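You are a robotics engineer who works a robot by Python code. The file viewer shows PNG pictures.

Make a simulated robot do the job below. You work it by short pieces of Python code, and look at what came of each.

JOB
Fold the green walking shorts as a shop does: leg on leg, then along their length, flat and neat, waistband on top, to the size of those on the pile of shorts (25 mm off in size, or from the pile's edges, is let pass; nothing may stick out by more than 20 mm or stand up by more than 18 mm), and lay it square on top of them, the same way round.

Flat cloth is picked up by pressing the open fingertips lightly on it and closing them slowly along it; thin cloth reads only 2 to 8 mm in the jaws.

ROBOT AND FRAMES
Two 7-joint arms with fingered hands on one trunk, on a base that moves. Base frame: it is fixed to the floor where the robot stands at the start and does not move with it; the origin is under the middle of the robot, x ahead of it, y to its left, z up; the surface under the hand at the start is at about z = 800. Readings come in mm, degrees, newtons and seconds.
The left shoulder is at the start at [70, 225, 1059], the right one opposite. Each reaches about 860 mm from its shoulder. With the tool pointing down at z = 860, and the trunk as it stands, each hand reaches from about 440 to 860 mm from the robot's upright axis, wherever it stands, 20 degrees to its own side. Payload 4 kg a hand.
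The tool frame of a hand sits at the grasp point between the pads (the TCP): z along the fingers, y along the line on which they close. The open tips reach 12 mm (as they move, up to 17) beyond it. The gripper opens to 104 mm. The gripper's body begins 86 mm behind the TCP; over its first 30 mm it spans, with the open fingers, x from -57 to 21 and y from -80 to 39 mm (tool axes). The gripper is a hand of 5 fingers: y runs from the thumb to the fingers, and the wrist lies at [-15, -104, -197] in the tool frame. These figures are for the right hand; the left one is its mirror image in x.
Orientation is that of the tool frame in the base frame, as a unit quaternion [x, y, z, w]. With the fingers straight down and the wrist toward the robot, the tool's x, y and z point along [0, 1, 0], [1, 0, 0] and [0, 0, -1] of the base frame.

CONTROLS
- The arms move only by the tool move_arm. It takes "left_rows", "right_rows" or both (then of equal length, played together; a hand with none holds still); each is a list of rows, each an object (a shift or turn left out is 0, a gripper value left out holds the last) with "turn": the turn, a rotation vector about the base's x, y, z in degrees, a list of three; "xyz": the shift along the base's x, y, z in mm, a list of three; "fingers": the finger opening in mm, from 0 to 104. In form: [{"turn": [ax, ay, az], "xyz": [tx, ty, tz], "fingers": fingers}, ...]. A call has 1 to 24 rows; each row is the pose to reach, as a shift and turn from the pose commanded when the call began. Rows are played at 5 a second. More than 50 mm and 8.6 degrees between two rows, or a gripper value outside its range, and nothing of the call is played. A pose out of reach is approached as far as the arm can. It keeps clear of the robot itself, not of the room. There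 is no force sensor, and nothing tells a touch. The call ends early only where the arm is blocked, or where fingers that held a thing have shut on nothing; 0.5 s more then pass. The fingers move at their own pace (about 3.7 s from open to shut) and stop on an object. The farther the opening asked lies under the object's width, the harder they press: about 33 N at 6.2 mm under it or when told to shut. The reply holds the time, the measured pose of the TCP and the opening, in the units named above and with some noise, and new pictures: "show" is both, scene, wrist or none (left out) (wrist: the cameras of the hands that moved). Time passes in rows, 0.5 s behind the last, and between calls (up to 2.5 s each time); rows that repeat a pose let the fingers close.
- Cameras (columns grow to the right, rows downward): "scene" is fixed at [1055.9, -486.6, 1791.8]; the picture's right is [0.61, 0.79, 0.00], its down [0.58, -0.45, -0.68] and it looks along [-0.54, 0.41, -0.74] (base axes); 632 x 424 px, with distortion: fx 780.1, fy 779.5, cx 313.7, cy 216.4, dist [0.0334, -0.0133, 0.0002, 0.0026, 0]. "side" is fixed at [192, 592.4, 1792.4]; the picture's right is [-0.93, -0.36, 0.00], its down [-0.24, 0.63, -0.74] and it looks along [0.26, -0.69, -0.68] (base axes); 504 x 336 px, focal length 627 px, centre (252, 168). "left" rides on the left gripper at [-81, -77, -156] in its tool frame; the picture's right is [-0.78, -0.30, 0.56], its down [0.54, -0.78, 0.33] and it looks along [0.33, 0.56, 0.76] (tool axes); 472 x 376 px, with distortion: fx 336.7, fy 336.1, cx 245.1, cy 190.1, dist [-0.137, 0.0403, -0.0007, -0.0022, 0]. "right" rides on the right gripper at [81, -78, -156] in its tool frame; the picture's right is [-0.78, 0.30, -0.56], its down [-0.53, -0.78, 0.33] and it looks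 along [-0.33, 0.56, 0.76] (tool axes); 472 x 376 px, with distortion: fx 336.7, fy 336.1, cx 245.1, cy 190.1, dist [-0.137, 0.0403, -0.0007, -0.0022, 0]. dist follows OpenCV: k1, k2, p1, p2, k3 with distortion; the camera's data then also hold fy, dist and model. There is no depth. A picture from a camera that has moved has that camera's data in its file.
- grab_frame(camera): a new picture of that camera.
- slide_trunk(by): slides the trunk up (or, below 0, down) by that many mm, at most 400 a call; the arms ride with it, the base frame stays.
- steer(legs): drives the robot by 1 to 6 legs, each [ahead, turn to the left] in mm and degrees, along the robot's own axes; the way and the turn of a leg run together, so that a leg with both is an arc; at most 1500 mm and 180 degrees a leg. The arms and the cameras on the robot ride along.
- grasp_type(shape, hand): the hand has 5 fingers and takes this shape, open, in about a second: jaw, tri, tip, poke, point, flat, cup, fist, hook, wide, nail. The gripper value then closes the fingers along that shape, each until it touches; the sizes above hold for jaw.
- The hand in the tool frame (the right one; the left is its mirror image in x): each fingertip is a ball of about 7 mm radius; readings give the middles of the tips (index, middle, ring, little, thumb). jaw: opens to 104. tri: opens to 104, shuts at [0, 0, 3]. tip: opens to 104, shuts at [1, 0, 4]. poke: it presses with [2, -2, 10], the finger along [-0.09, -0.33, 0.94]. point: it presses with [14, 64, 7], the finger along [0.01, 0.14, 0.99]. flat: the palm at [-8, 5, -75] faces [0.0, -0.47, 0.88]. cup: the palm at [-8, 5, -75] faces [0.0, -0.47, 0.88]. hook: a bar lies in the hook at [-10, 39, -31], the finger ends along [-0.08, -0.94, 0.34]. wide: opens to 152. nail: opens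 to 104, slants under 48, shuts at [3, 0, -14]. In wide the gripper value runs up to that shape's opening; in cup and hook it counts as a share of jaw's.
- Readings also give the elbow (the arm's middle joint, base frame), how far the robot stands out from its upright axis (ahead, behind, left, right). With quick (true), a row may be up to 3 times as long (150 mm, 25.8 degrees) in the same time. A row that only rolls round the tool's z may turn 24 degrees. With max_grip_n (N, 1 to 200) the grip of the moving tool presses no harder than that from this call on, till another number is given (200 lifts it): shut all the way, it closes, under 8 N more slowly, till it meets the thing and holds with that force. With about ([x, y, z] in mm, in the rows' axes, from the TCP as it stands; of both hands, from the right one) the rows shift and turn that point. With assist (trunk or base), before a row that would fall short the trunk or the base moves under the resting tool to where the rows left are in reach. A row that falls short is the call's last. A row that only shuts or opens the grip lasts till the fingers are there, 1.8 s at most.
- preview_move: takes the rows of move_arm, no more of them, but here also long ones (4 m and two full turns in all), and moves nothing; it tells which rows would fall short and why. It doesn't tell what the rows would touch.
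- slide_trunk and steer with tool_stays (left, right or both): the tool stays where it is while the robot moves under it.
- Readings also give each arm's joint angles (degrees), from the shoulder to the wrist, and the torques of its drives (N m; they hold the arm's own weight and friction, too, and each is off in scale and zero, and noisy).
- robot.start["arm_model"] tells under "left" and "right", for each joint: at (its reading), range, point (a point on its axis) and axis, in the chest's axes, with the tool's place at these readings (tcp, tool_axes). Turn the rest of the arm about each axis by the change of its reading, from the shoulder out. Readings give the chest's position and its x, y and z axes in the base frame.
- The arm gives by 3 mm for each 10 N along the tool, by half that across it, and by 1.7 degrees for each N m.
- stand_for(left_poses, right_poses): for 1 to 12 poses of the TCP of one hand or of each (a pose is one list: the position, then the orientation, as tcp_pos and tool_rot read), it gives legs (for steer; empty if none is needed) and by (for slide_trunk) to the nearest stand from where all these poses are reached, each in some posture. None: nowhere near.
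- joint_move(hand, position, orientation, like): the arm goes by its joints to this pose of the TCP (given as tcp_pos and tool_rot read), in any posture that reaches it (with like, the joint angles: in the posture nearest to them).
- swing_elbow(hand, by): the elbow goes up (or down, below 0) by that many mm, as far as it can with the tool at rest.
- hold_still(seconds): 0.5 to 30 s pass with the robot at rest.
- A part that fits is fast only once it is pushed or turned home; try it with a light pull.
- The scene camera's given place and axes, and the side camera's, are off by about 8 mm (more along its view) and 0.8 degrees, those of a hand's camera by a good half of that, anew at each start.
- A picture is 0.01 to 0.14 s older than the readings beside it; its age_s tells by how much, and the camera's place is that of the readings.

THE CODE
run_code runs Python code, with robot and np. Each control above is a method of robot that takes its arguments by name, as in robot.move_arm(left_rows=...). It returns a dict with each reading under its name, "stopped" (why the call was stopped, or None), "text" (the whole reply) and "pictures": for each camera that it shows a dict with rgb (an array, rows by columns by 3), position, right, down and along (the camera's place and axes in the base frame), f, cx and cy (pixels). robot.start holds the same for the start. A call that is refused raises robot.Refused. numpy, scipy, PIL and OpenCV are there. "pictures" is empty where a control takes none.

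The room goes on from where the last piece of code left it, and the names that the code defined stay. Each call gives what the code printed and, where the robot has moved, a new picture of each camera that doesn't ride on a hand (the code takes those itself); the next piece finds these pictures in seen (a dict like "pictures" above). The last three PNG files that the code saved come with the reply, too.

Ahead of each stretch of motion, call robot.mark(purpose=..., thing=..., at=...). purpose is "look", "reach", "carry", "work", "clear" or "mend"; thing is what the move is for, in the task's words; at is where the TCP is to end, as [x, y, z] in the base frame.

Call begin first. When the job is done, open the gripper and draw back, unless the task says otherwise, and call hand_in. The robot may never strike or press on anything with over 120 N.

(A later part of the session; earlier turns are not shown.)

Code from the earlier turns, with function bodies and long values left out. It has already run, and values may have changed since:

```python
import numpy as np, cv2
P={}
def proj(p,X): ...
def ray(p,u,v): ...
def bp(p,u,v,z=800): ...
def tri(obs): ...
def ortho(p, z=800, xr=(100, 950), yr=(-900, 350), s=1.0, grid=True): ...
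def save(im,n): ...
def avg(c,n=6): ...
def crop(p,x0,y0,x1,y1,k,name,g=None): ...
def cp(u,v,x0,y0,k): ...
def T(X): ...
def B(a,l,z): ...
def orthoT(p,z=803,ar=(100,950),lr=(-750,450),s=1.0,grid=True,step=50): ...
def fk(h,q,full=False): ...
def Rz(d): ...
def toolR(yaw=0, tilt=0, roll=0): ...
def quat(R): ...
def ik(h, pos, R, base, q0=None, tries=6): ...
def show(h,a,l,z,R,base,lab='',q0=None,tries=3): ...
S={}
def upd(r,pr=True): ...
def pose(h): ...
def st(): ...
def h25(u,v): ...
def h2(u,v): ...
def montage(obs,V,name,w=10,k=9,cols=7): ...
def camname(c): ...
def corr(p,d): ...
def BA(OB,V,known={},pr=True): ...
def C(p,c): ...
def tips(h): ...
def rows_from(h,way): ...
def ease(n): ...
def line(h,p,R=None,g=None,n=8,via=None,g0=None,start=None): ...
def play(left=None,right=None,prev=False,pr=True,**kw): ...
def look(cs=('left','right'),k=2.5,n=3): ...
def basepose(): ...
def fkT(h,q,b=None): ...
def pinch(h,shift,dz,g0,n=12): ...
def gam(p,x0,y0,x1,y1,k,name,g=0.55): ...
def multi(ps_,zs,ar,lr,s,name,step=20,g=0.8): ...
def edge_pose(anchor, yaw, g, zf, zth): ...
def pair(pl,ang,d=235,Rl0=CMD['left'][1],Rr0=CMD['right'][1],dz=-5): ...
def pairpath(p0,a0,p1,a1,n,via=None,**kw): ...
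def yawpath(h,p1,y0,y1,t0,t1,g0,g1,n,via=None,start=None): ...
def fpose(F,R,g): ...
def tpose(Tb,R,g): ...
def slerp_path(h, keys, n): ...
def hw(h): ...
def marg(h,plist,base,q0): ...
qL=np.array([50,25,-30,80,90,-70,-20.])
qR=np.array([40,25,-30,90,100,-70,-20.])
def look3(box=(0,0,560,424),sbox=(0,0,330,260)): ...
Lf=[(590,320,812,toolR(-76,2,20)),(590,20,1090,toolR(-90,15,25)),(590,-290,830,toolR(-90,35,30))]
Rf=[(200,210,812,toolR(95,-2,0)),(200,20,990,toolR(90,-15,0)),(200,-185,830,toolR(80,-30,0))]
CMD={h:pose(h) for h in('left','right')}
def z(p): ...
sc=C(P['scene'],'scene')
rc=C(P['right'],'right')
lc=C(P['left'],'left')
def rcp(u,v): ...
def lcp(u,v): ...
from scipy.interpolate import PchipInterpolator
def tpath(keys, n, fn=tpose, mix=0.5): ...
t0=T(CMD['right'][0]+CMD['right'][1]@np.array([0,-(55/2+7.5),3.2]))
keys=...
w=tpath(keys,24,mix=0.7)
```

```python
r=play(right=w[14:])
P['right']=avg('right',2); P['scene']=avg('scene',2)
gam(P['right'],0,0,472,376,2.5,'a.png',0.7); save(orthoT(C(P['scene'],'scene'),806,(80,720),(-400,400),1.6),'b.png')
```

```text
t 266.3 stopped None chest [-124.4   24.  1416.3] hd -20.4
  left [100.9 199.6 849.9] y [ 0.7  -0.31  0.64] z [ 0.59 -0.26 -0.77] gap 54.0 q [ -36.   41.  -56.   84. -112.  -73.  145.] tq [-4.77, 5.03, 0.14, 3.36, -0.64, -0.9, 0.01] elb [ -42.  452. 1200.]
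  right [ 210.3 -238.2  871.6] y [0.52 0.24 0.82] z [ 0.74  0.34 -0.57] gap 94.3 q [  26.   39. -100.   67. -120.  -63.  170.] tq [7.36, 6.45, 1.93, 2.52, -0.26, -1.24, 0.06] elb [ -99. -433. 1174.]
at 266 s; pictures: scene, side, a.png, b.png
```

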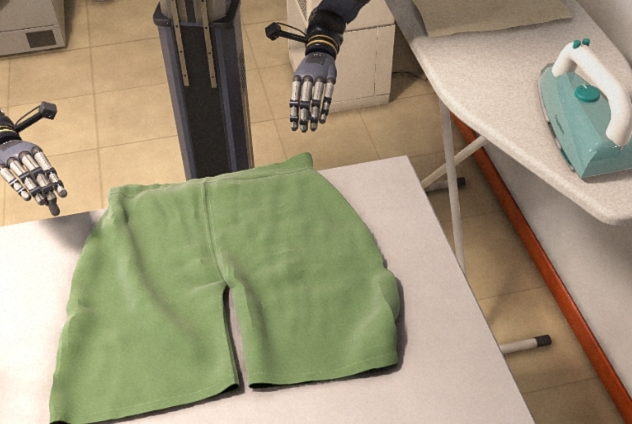

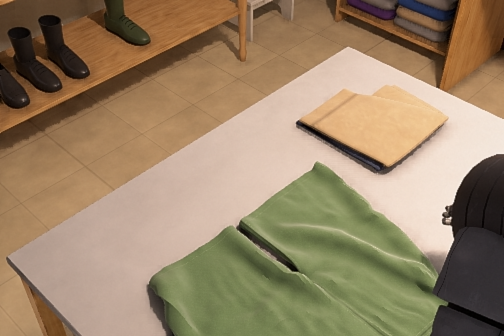

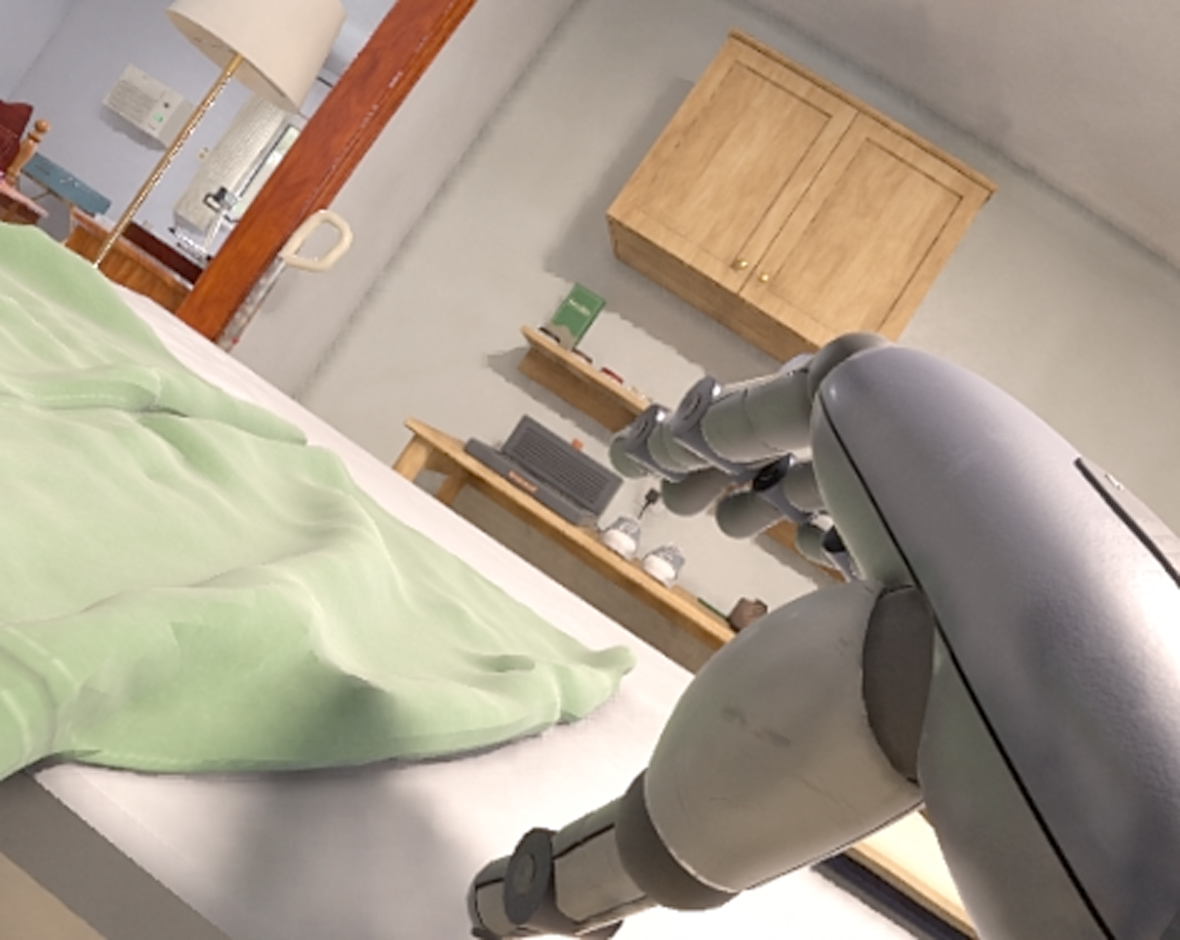

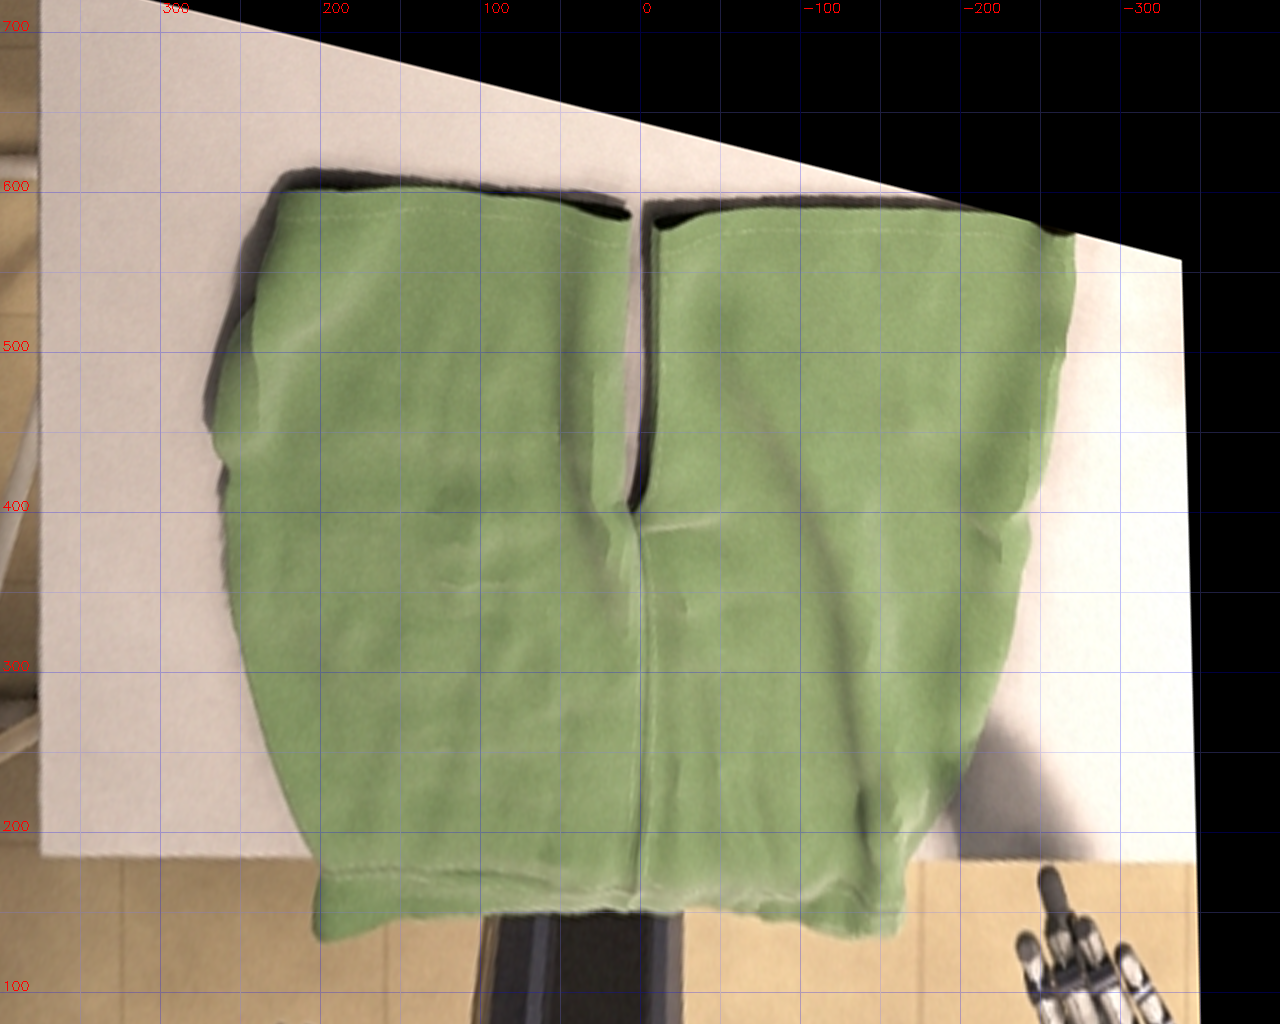

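```python
P['side']=avg('side',3); P['left']=avg('left',2)
gam(P['side'],130,140,460,336,4,'a.png',0.8)
gam(P['scene'],30,140,430,424,3.3,'b.png',0.8)
```

```text
at 266 s; pictures: a.png, b.png
```

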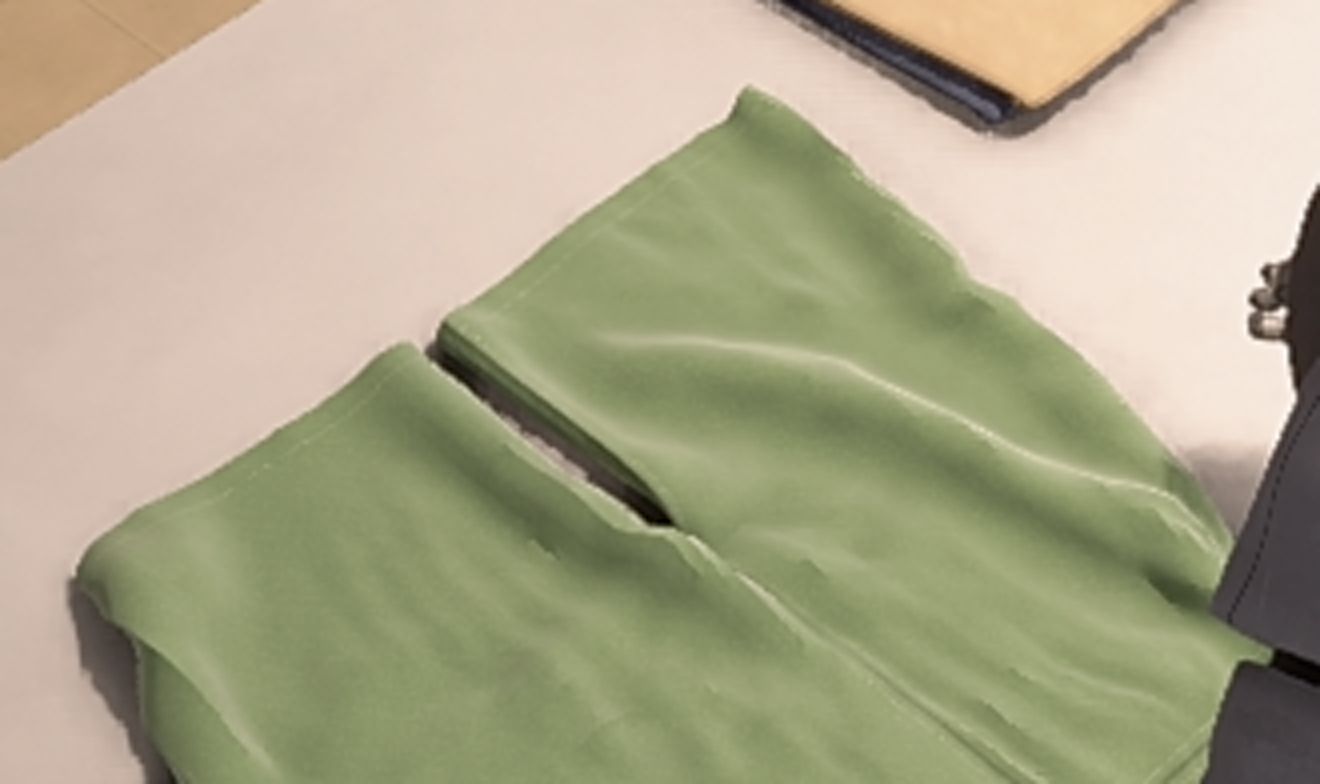

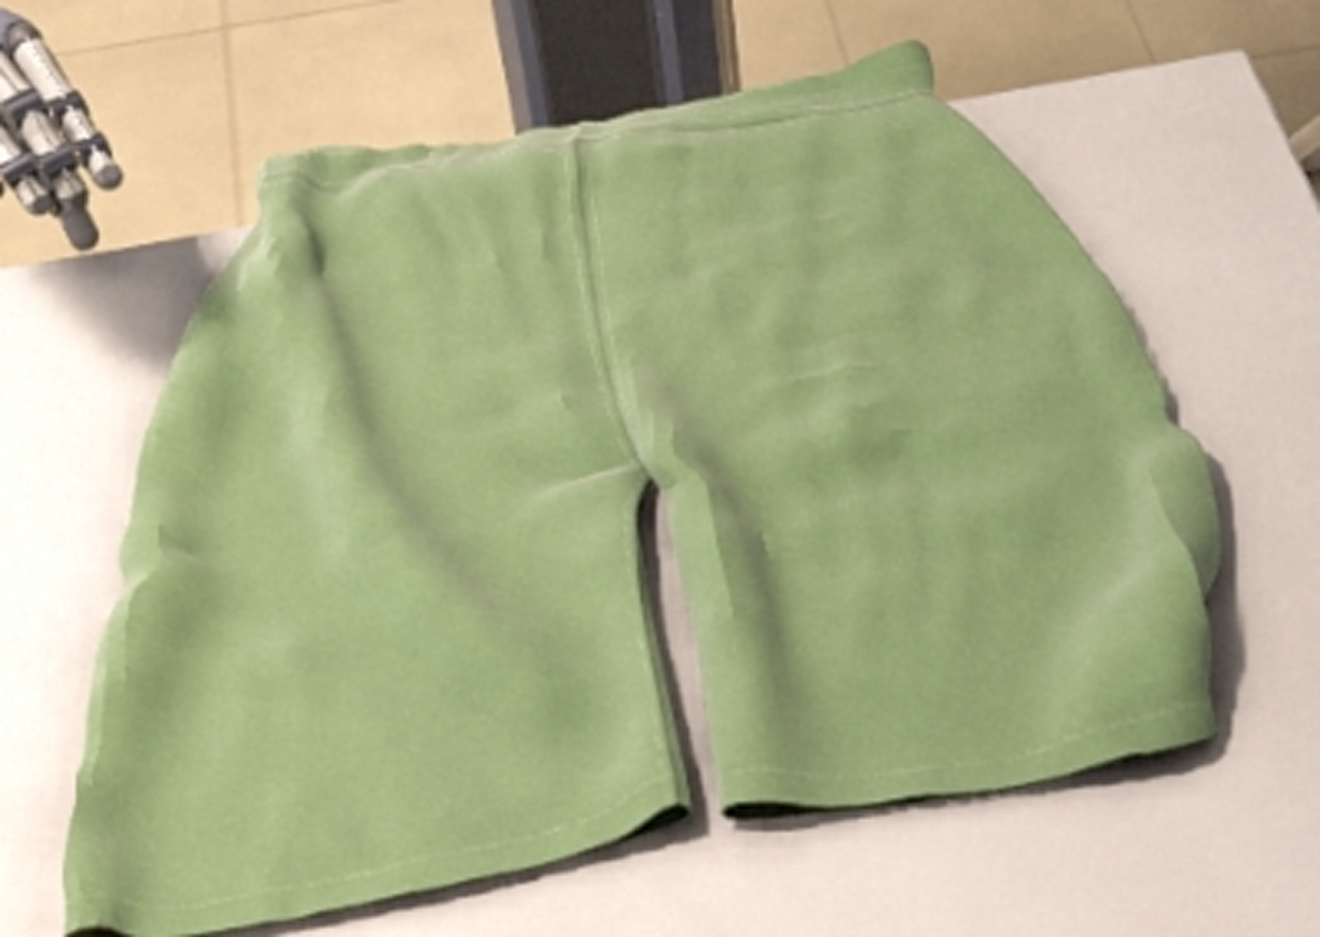

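```python
for cz in (1250,1180,1120):
    b=(-124,24,-20.4,cz)
    print(cz)
    show('right',225,-200,813,toolR(65,0,0),b,'  hip',qR,1)
    show('right',520,-290,813,toolR(75,0,-20),b,'  hem',qR,1)
    show('left',485,290,813,toolR(-85,0,10),b,'  lobe',qL,1)
    for x in Lf: show('left',*x,b,'  Lf',qL,1)
    for x in Rf: show('right',*x,b,'  Rf',qR,1)
```

```text
1250
  hip right (225, -200, 813) err 0.0 margin 38 [ 32.  42. -59. 106.  70. -57. -40.] elbow [ -74. -455. 1036.]
  hem right (520, -290, 813) err 6.6 margin 5 [  66.   -1.  -59.    7.  100.  -56. -115.] elbow [ 157. -295. 1124.]
  lobe left (485, 290, 813) err 0.0 margin 52 [  8.  56. -11.  76.  93. -63. -86.] elbow [ 157.  451. 1068.]
  Lf left (590, 320, 812) err 0.0 margin 52 [ 23.  46.  -6.  54.  84. -61. -96.] elbow [ 205.  395. 1048.]
  Lf left (590, 20, 1090) err 0.0 margin 50 [ 53.  41. -29.  84.  80. -65. -55.] elbow [ 293.  335. 1110.]
  Lf left (590, -290, 830) err 22.1 margin 5 [  56.  -10.  -35.    7.  138.  -29. -147.] elbow [ 258.   51. 1085.]
  Rf right (200, 210, 812) err 0.0 margin 5 [ 42. -18. -88.  72.  58. -61. -31.] elbow [  97. -169. 1020.]
  Rf right (200, 20, 990) err 0.0 margin 29 [ 82.   6. -91. 110.  84. -69.  -6.] elbow [ 166. -336. 1205.]
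  Rf right (200, -185, 830) err 0.0 margin 30 [ 49.  29. -78. 109.  56. -85. -25.] elbow [  25. -424. 1056.]
1180
  hip right (225, -200, 813) err 0.0 margin 30 [ 35.  43. -54. 114.  72. -66. -33.] elbow [ -68. -464.  979.]
  hem right (520, -290, 813) err 0.0 margin 29 [ 65.   8. -56.  31.  89. -61. -96.] elbow [ 136. -346. 1052.]
  lobe left (485, 290, 813) err 0.0 margin 48 [  7.  62.  -6.  84.  96. -67. -78.] elbow [ 157.  471. 1029.]
  Lf left (590, 320, 812) err 0.0 margin 50 [ 22.  52.  -5.  65.  84. -65. -86.] elbow [201. 420. 999.]
  Lf left (590, 20, 1090) err 0.0 margin 44 [ 62.  42. -30.  83.  81. -71. -51.] elbow [ 311.  328. 1076.]
  Lf left (590, -290, 830) err 0.0 margin 17 [  54.   -6.  -25.   24.  103.  -28. -118.] elbow [ 262.   72. 1003.]
  Rf right (200, 210, 812) err 0.0 margin 5 [ 52. -18. -89.  81.  64. -63. -21.] elbow [ 133. -182.  992.]
  Rf right (200, 20, 990) err 0.0 margin 28 [ 93.   5. -88. 111.  96. -69.  -5.] elbow [ 168. -337. 1200.]
  Rf right (200, -185, 830) err 0.0 margin 29 [ 65.  31. -86. 115.  69. -84. -17.] elbow [  59. -447. 1058.]
1120
  hip right (225, -200, 813) err 0.0 margin 25 [ 44.  46. -56. 119.  78. -68. -26.] elbow [ -50. -484.  955.]
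  hem right (520, -290, 813) err 0.0 margin 36 [ 68.  13. -57.  41.  89. -65. -87.] elbow [ 131. -370. 1010.]
  lobe left (485, 290, 813) err 0.0 margin 42 [  7.  66.  -1.  89.  96. -73. -72.] elbow [159. 480. 988.]
  Lf left (590, 320, 812) err 0.0 margin 46 [ 24.  56.  -4.  71.  85. -69. -79.] elbow [204. 434. 960.]
  Lf left (590, 20, 1090) err 0.0 margin 41 [ 72.  42. -35.  80.  85. -74. -48.] elbow [ 324.  326. 1060.]
  Lf left (590, -290, 830) err 0.0 margin 26 [ 55.   3. -45.  42.  97. -22. -88.] elbow [283. 114. 944.]
  Rf right (200, 210, 812) err 0.0 margin 4 [ 63. -19. -89.  85.  72. -63. -14.] elbow [ 163. -189.  984.]
  Rf right (200, 20, 990) err 0.0 margin 29 [101.   6. -84. 109. 105. -71.  -7.] elbow [ 162. -335. 1186.]
  Rf right (200, -185, 830) err 0.0 margin 25 [ 80.  32. -92. 119.  81. -81. -13.] elbow [  78. -457. 1068.]
at 266 s; pictures: none, as the robot has not moved
```

```python
wl=slerp_path('left',[(CMD['left'][0],-24,40,0,55),(B(200,225,920),-40,30,3,55),(B(360,245,930),-65,12,8,52),(B(480,250,885),-85,0,10,50)],20)
wr=slerp_path('right',[(CMD['right'][0],25,55,0,95),(B(232,-222,890),45,28,0,72),(B(232,-185,870),65,0,0,50)],20)
r=play(left=wl,right=wr,prev=True)
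if 'every row' in r['text']:
    robot.mark(purpose='reach',thing='green walking shorts (side seams)',at=list(wr[-1][0]))
    r=play(left=wl,right=wr)
    r=robot.slide_trunk(by=-245,tool_stays='both'); upd(r,True)
    CMD={h:pose(h) for h in('left','right')}
    look(('left','right'),2.5,2)
```

```text
left hand would fall short: row 15, 16, 17, 18, 19, 20 (row 15: joint 3, 7 at its end (1 is at the shoulder); short by 22.0 mm and 4.0 degrees; another posture of the arm reaches the last pose; with assist the robot looks for a place from which the rows are in reach)
left fingertips at the last pose, as now bent (base frame): [[525.0, 12.0, 880.0], [541.0, 6.0, 883.0], [556.0, 0.0, 889.0], [567.0, -5.0, 904.0], [551.0, 75.0, 882.0]]
right fingertips at the last pose, as now bent (base frame): [[177.0, -220.0, 866.0], [189.0, -234.0, 866.0], [201.0, -245.0, 870.0], [207.0, -258.0, 886.0], [100.0, -298.0, 867.0]]
at 266 s; pictures: scene, side
```

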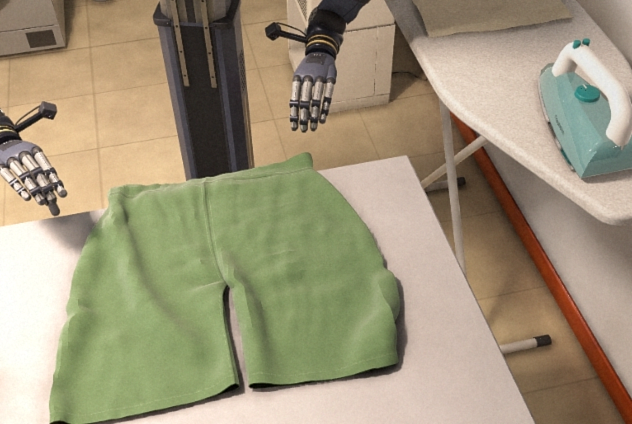

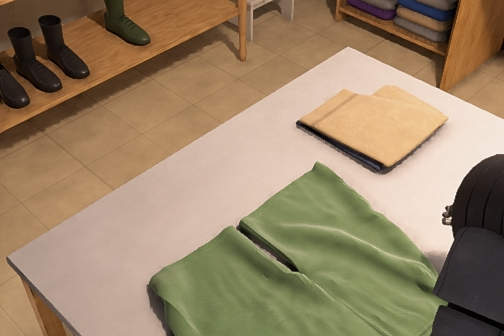

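```python
wl=slerp_path('left',[(CMD['left'][0],-24,40,0,55),(B(240,200,950),-20,32,0,55),(B(400,200,1060),-22,18,0,54),(B(470,225,1120),-50,6,5,52),(B(480,250,1130),-85,0,10,50)],24)
wr=slerp_path('right',[(CMD['right'][0],25,55,0,95),(B(290,-210,950),24,36,0,85),(B(340,-190,1040),26,18,0,72),(B(310,-185,1100),42,6,0,60),(B(232,-185,1115),65,0,0,50)],24)
r=play(left=wl,right=wr,prev=True)
def simq(h,w,base,q0):
    q=np.array(q0,float)
    for i,(p,R,g) in enumerate(w):
        q,e,m,el=ik(h,p,R,base,q,1)
        if i%3==2: print(h,i,np.round(q),round(e,1))
simq('left',wl,(-124,24,-20.4,1416),S['left_joint angles']); simq('right',wr,(-124,24,-20.4,1416),S['right_joint angles'])
```

```text
every row is in reach
left fingertips at the last pose, as now bent (base frame): [[525.0, 12.0, 1125.0], [541.0, 6.0, 1128.0], [556.0, 0.0, 1134.0], [567.0, -5.0, 1149.0], [551.0, 75.0, 1127.0]]
right fingertips at the last pose, as now bent (base frame): [[177.0, -220.0, 1111.0], [189.0, -234.0, 1111.0], [201.0, -245.0, 1115.0], [207.0, -258.0, 1131.0], [100.0, -298.0, 1112.0]]
left 2 [-22.  54. -73. 100. -92. -77. 135.] 0.0
left 5 [-18.  65. -69. 115. -78. -70. 128.] 0.0
left 8 [ -8.  78. -60. 127. -53. -56. 118.] 0.0
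left 11 [  6.  87. -50. 128. -14. -40.  97.] 0.0
left 14 [ 17.  90. -45. 119.  39. -25.  45.] 0.0
left 17 [ 15.  85. -31. 108.  86. -35. -16.] 0.0
left 20 [ 10.  75. -14. 101.  94. -55. -44.] 0.0
left 23 [ 15.  72. -15.  95. 101. -65. -65.] 0.0
right 2 [  35.   43. -104.   82. -107.  -48.  159.] 0.0
right 5 [ 29.  46. -83.  95. -94. -21. 141.] 0.0
right 8 [ 17.  38. -51. 104.  27. -20.  10.] 0.0
right 11 [ 28.  36. -53. 108.  36. -41.  10.] 0.0
right 14 [ 43.  39. -61. 111.  50. -50.   8.] 0.0
right 17 [ 52.  41. -66. 112.  64. -55.  -2.] 0.0
right 20 [ 55.  44. -69. 115.  74. -58. -12.] 0.0
right 23 [ 57.  47. -70. 119.  81. -61. -22.] 0.0
at 266 s; pictures: scene, side
```

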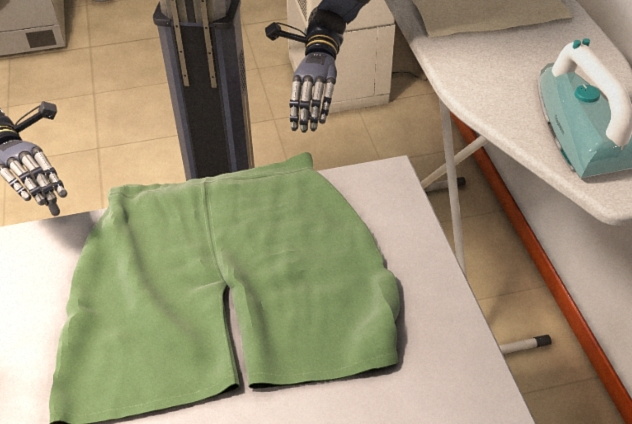

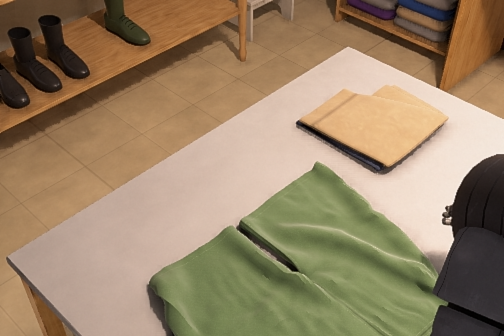

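```python
robot.mark(purpose='reach',thing='green walking shorts (side seams)',at=list(B(232,-185,870)))
r=play(left=wl,right=wr)
el=T(np.array(S['left_elbow'])); print(el)
if el[1]<515 and el[2]-245>1000:
    r=robot.slide_trunk(by=-245); upd(r,True)
    CMD={h:pose(h) for h in('left','right')}
    look(('left','right'),2.5,2)
```

```text
t 273.5 stopped None chest [-123.8   24.5 1417.2] hd -20.4
  left [ 481.1  250.2 1129.6] y [ 0.08 -1.    0.  ] z [ 0.17  0.01 -0.98] gap 50.3 q [ 18.  75. -21.  94. 104. -62. -66.] tq [10.18, 13.09, 7.94, 1.38, 0.39, 0.49, 0.06] elb [ 174.  491. 1335.]
  right [ 231.7 -184.7 1115.4] y [0.42 0.91 0.  ] z [ 0.  0. -1.] gap 50.0 q [  90.   47. -110.  119.   92.  -37.  -20.] tq [13.83, 1.14, 6.03, 1.45, 0.06, 0.82, 0.02] elb [   6. -509. 1409.]
[ 173.97695508  491.01122095 1335.        ]
t 277.0 stopped None chest [-124.4   24.4 1172. ] hd -20.4
  left [480.8 250.1 886.1] y [ 0.08 -1.    0.  ] z [ 0.17  0.01 -0.98] gap 50.3 q [ 18.  75. -21.  94. 104. -62. -66.] tq [9.16, 12.85, 7.83, 0.96, 0.41, 0.67, -0.01] elb [ 175.  491. 1090.]
  right [ 231.6 -184.5  871.1] y [0.43 0.91 0.  ] z [ 0. -0. -1.] gap 50.0 q [  90.   47. -110.  119.   92.  -36.  -19.] tq [12.77, -0.25, 5.67, 1.33, -0.01, 0.82, -0.03] elb [   7. -509. 1166.]
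at 277 s; pictures: scene, side, a.png, b.png
```

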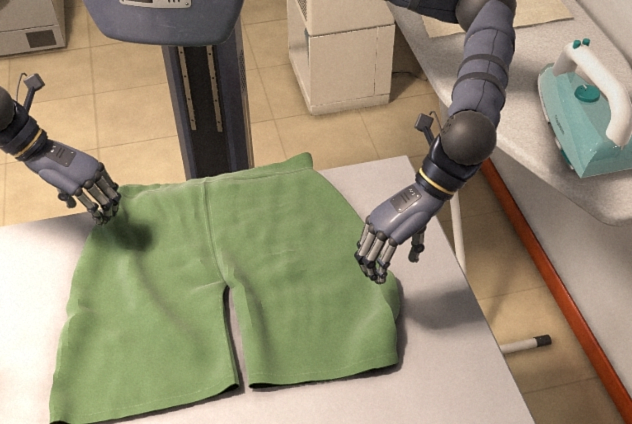

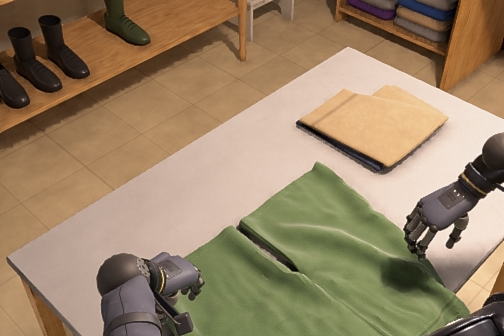

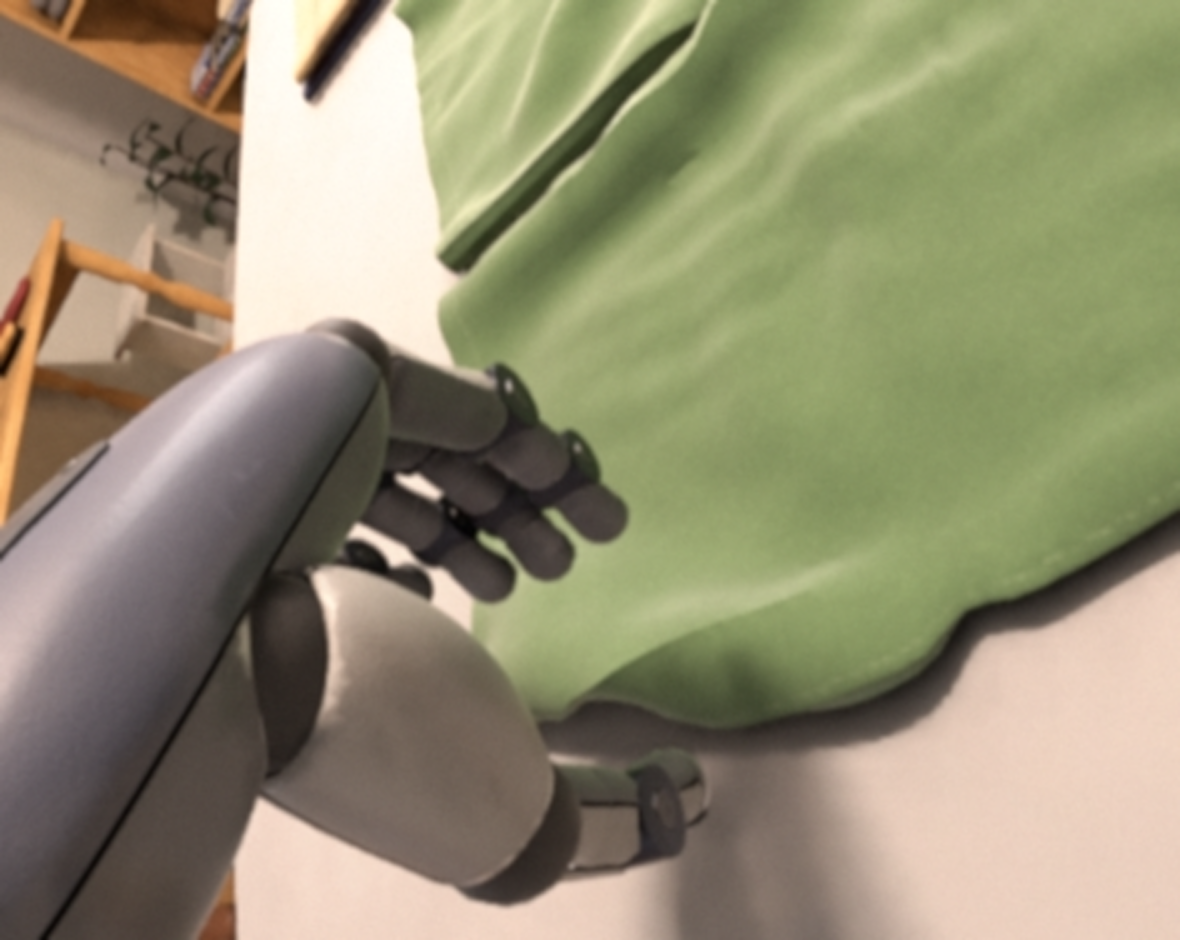

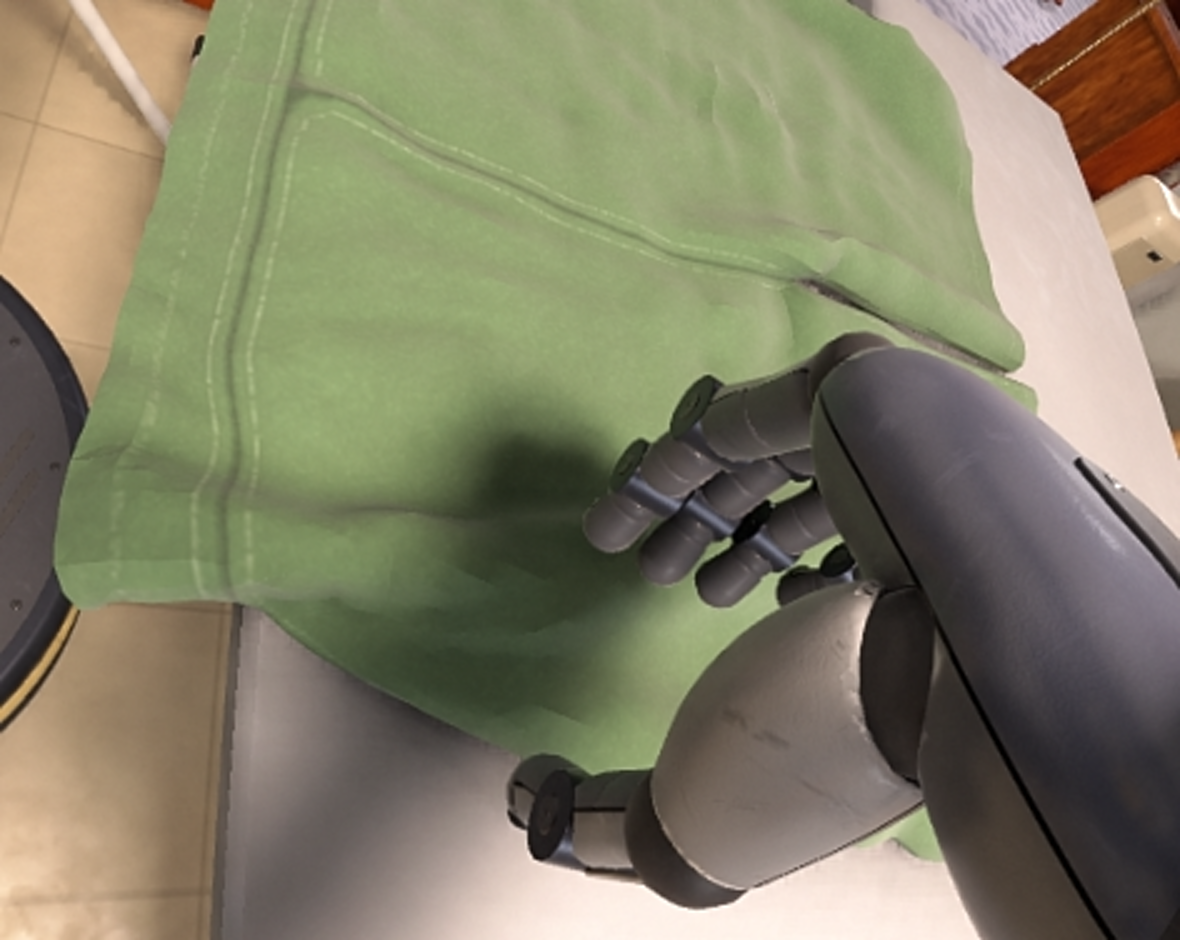

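```python
rc=C(P['right'],'right'); lc=C(P['left'],'left'); sc=C(P['scene'],'scene')
multi([rc],[805],(100,360),(-280,-60),4,'a.png')
multi([lc],[808],(380,640),(140,340),4,'b.png')
```

```text
at 277 s; pictures: a.png, b.png
```

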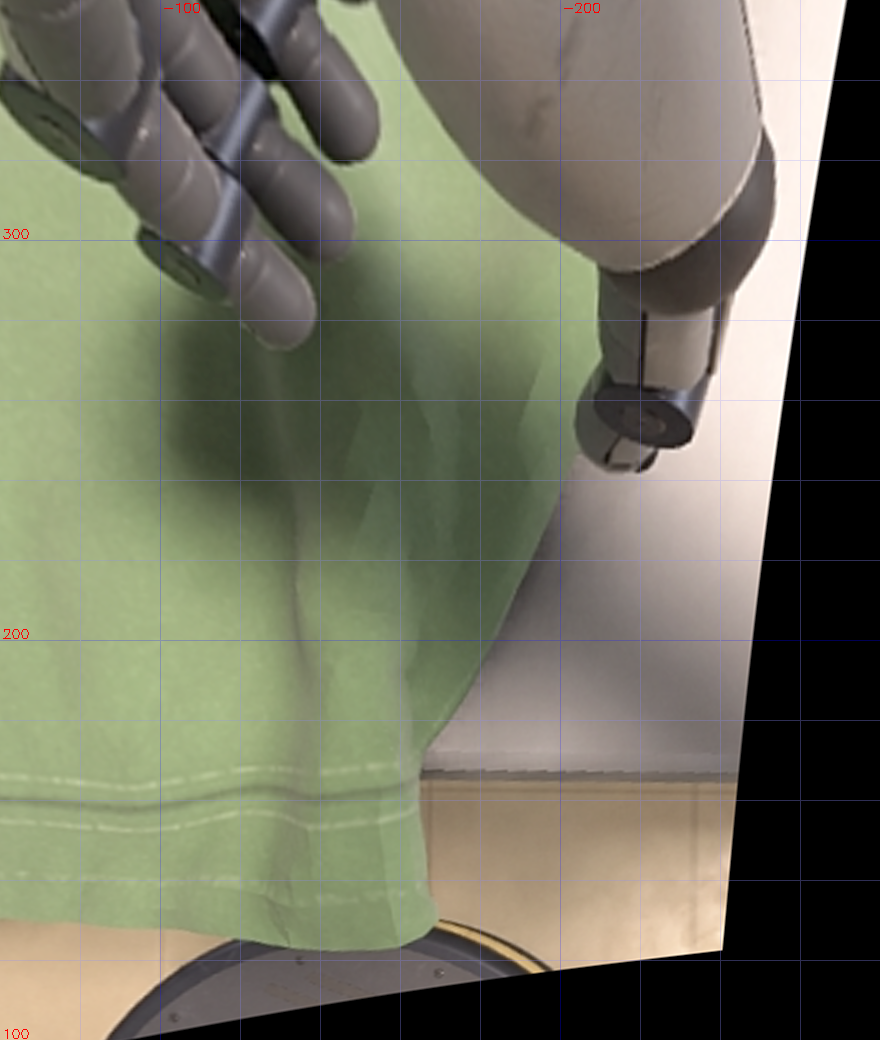

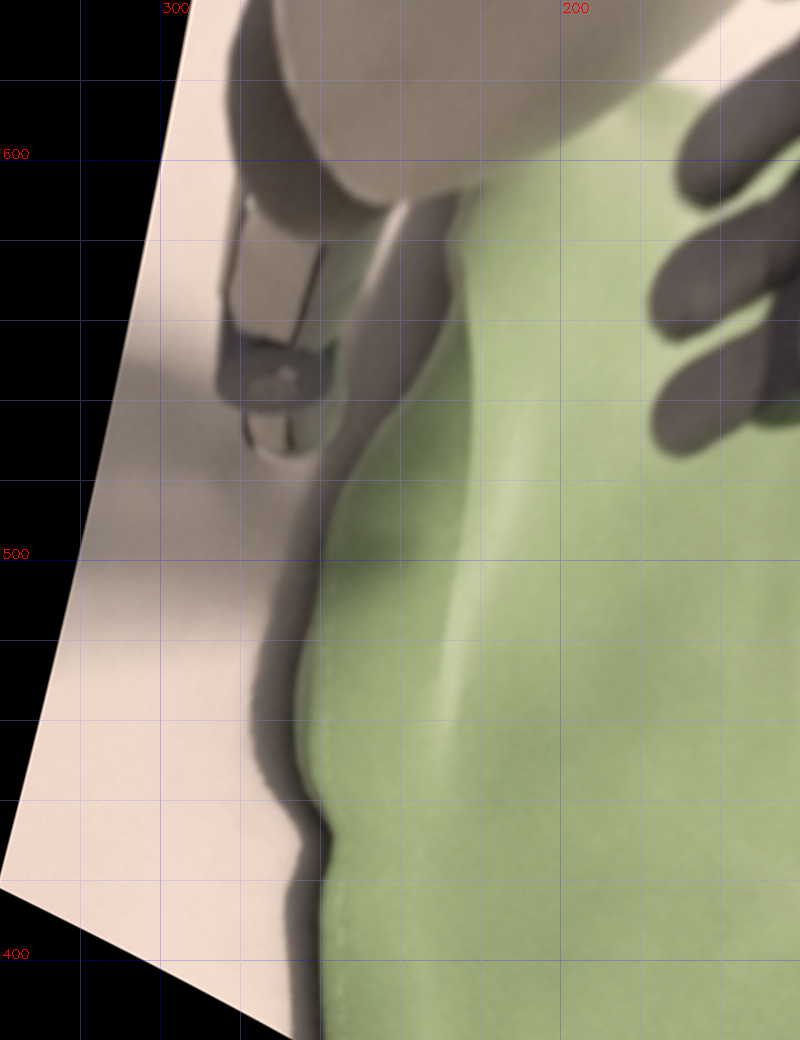

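```python
def uv_(yaw): return np.array([np.cos(np.radians(yaw)),np.sin(np.radians(yaw)),0])
def edge_pinch(h,E,yaw,g0,zc,tilt=2,roll=0,thumb_out=True,out=15,bite=12,nd=6,nc=8,via=None):
    # E: edge point (table a,l); thumb outside the edge if thumb_out, else fingers outside
    u=uv_(yaw); E=np.array([E[0],E[1],zc]); sg=1 if thumb_out else -1
    P0=E+sg*u*(g0/2+7.3-out); P1=E+sg*u*bite; R=toolR(yaw,tilt,roll)
    w=line(h,B(*P0),R,g0,n=nd,via=B(*(P0+[0,0,35])) if via is None else via)
    for i in range(1,nc+1):
        s=i/nc; w.append((B(*(P0+(P1-P0)*s)),R,g0*(1-s)))
    return w+[w[-1]]*2
wl=edge_pinch('left',(485,263),-85,34,812.5,2,8,out=17,bite=13)
wr=edge_pinch('right',(222,-194),66,36,812.5,2,0,out=14,bite=12)
r=play(left=wl,right=wr,prev=True)
if 'every row' in r['text']:
    robot.mark(purpose='reach',thing='green walking shorts (side seams)',at=list(wr[-1][0]))
    r=play(left=wl,right=wr)
    look(('left','right'),2,1)
```

```text
every row is in reach
left fingertips at the last pose, as now bent (base frame): [[530.0, 10.0, 808.0], [546.0, 6.0, 810.0], [560.0, 0.0, 815.0], [573.0, -5.0, 830.0], [555.0, 71.0, 807.0]]
right fingertips at the last pose, as now bent (base frame): [[157.0, -231.0, 809.0], [168.0, -244.0, 809.0], [180.0, -255.0, 813.0], [191.0, -265.0, 825.0], [113.0, -280.0, 808.0]]
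t 281.8 stopped None chest [-124.8   24.3 1172. ] hd -20.4
  left [487.1 249.8 814.1] y [ 0.09 -1.    0.04] z [ 0.14 -0.03 -0.99] gap 4.4 q [ 17.  67. -23.  86. 102. -61. -73.] tq [6.54, 12.44, 5.31, 1.81, 0.11, -0.16, -0.03] elb [ 178.  473. 1047.]
  right [ 226.2 -183.2  812.5] y [0.41 0.91 0.03] z [ 0.02  0.03 -1.  ] gap 3.3 q [  82.   46. -112.  115.   88.  -30.  -24.] tq [12.7, 1.63, 4.96, 1.48, 0.0, 0.54, -0.05] elb [   8. -505. 1130.]
at 282 s; pictures: scene, side, a.png, b.png
```

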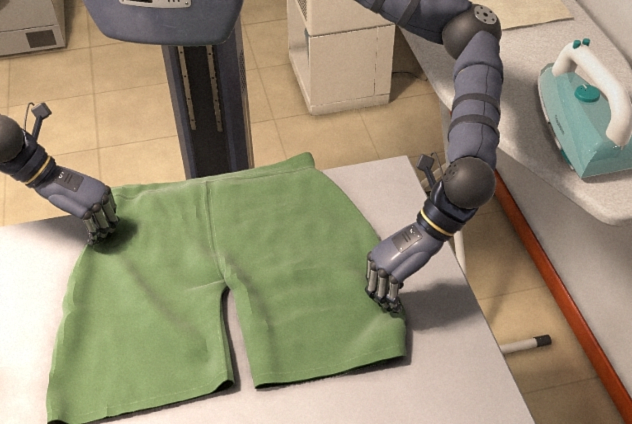

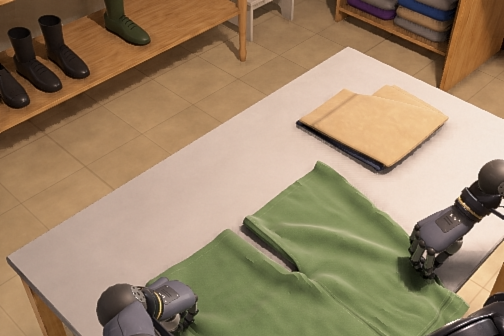

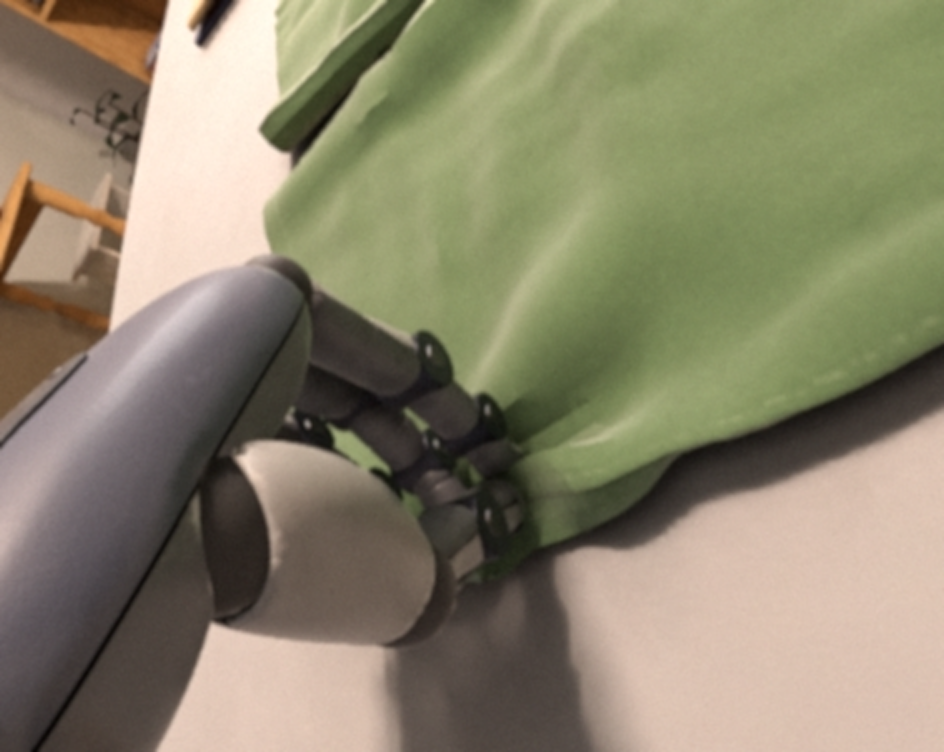

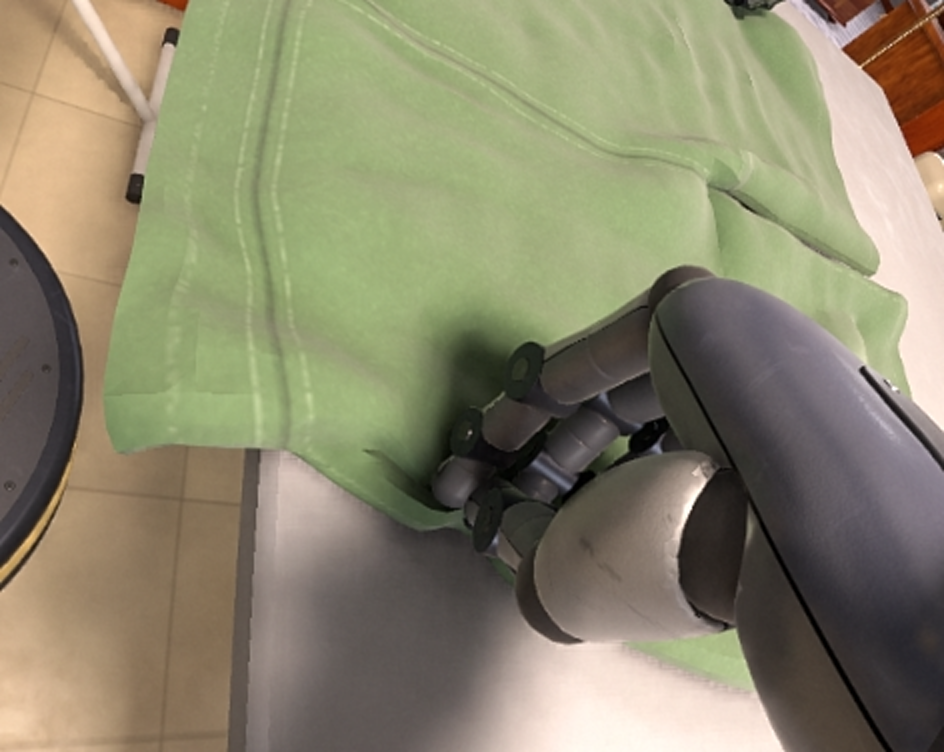

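```python
wl=slerp_path('left',[(CMD['left'][0],-85,2,8,0),(B(487,262,850),-80,-8,15,0),(B(488,272,892),-72,-18,25,0)],8)
wr=slerp_path('right',[(CMD['right'][0],66,2,0,0),(B(223,-196,828),70,-8,0,0),(B(220,-212,834),76,-15,0,0)],8)
robot.mark(purpose='mend',thing='green walking shorts (smooth out)',at=list(wl[-1][0]))
r=play(left=wl,right=wr)
look(('left','right'),2,1); gam(P['scene'],30,140,470,424,3,'c.png',0.8)
```

```text
t 283.9 stopped None chest [-124.    24.6 1171.8] hd -20.4
  left [488.1 271.2 890.6] y [ 0.29 -0.91 -0.31] z [ 0.32  0.4  -0.86] gap 3.0 q [ 22.  77. -26. 109.  68. -62. -37.] tq [9.99, 13.46, 8.72, -0.13, -0.61, 0.58, -0.1] elb [ 175.  495. 1103.]
  right [ 220.9 -211.7  833.7] y [ 0.24  0.94 -0.26] z [-0.06 -0.25 -0.97] gap 3.0 q [  91.   40. -114.  114.   91.  -48.  -26.] tq [13.85, 1.1, 5.36, 0.55, 0.14, -0.2, -0.03] elb [  44. -488. 1170.]
at 284 s; pictures: scene, side, a.png, b.png, c.png
```

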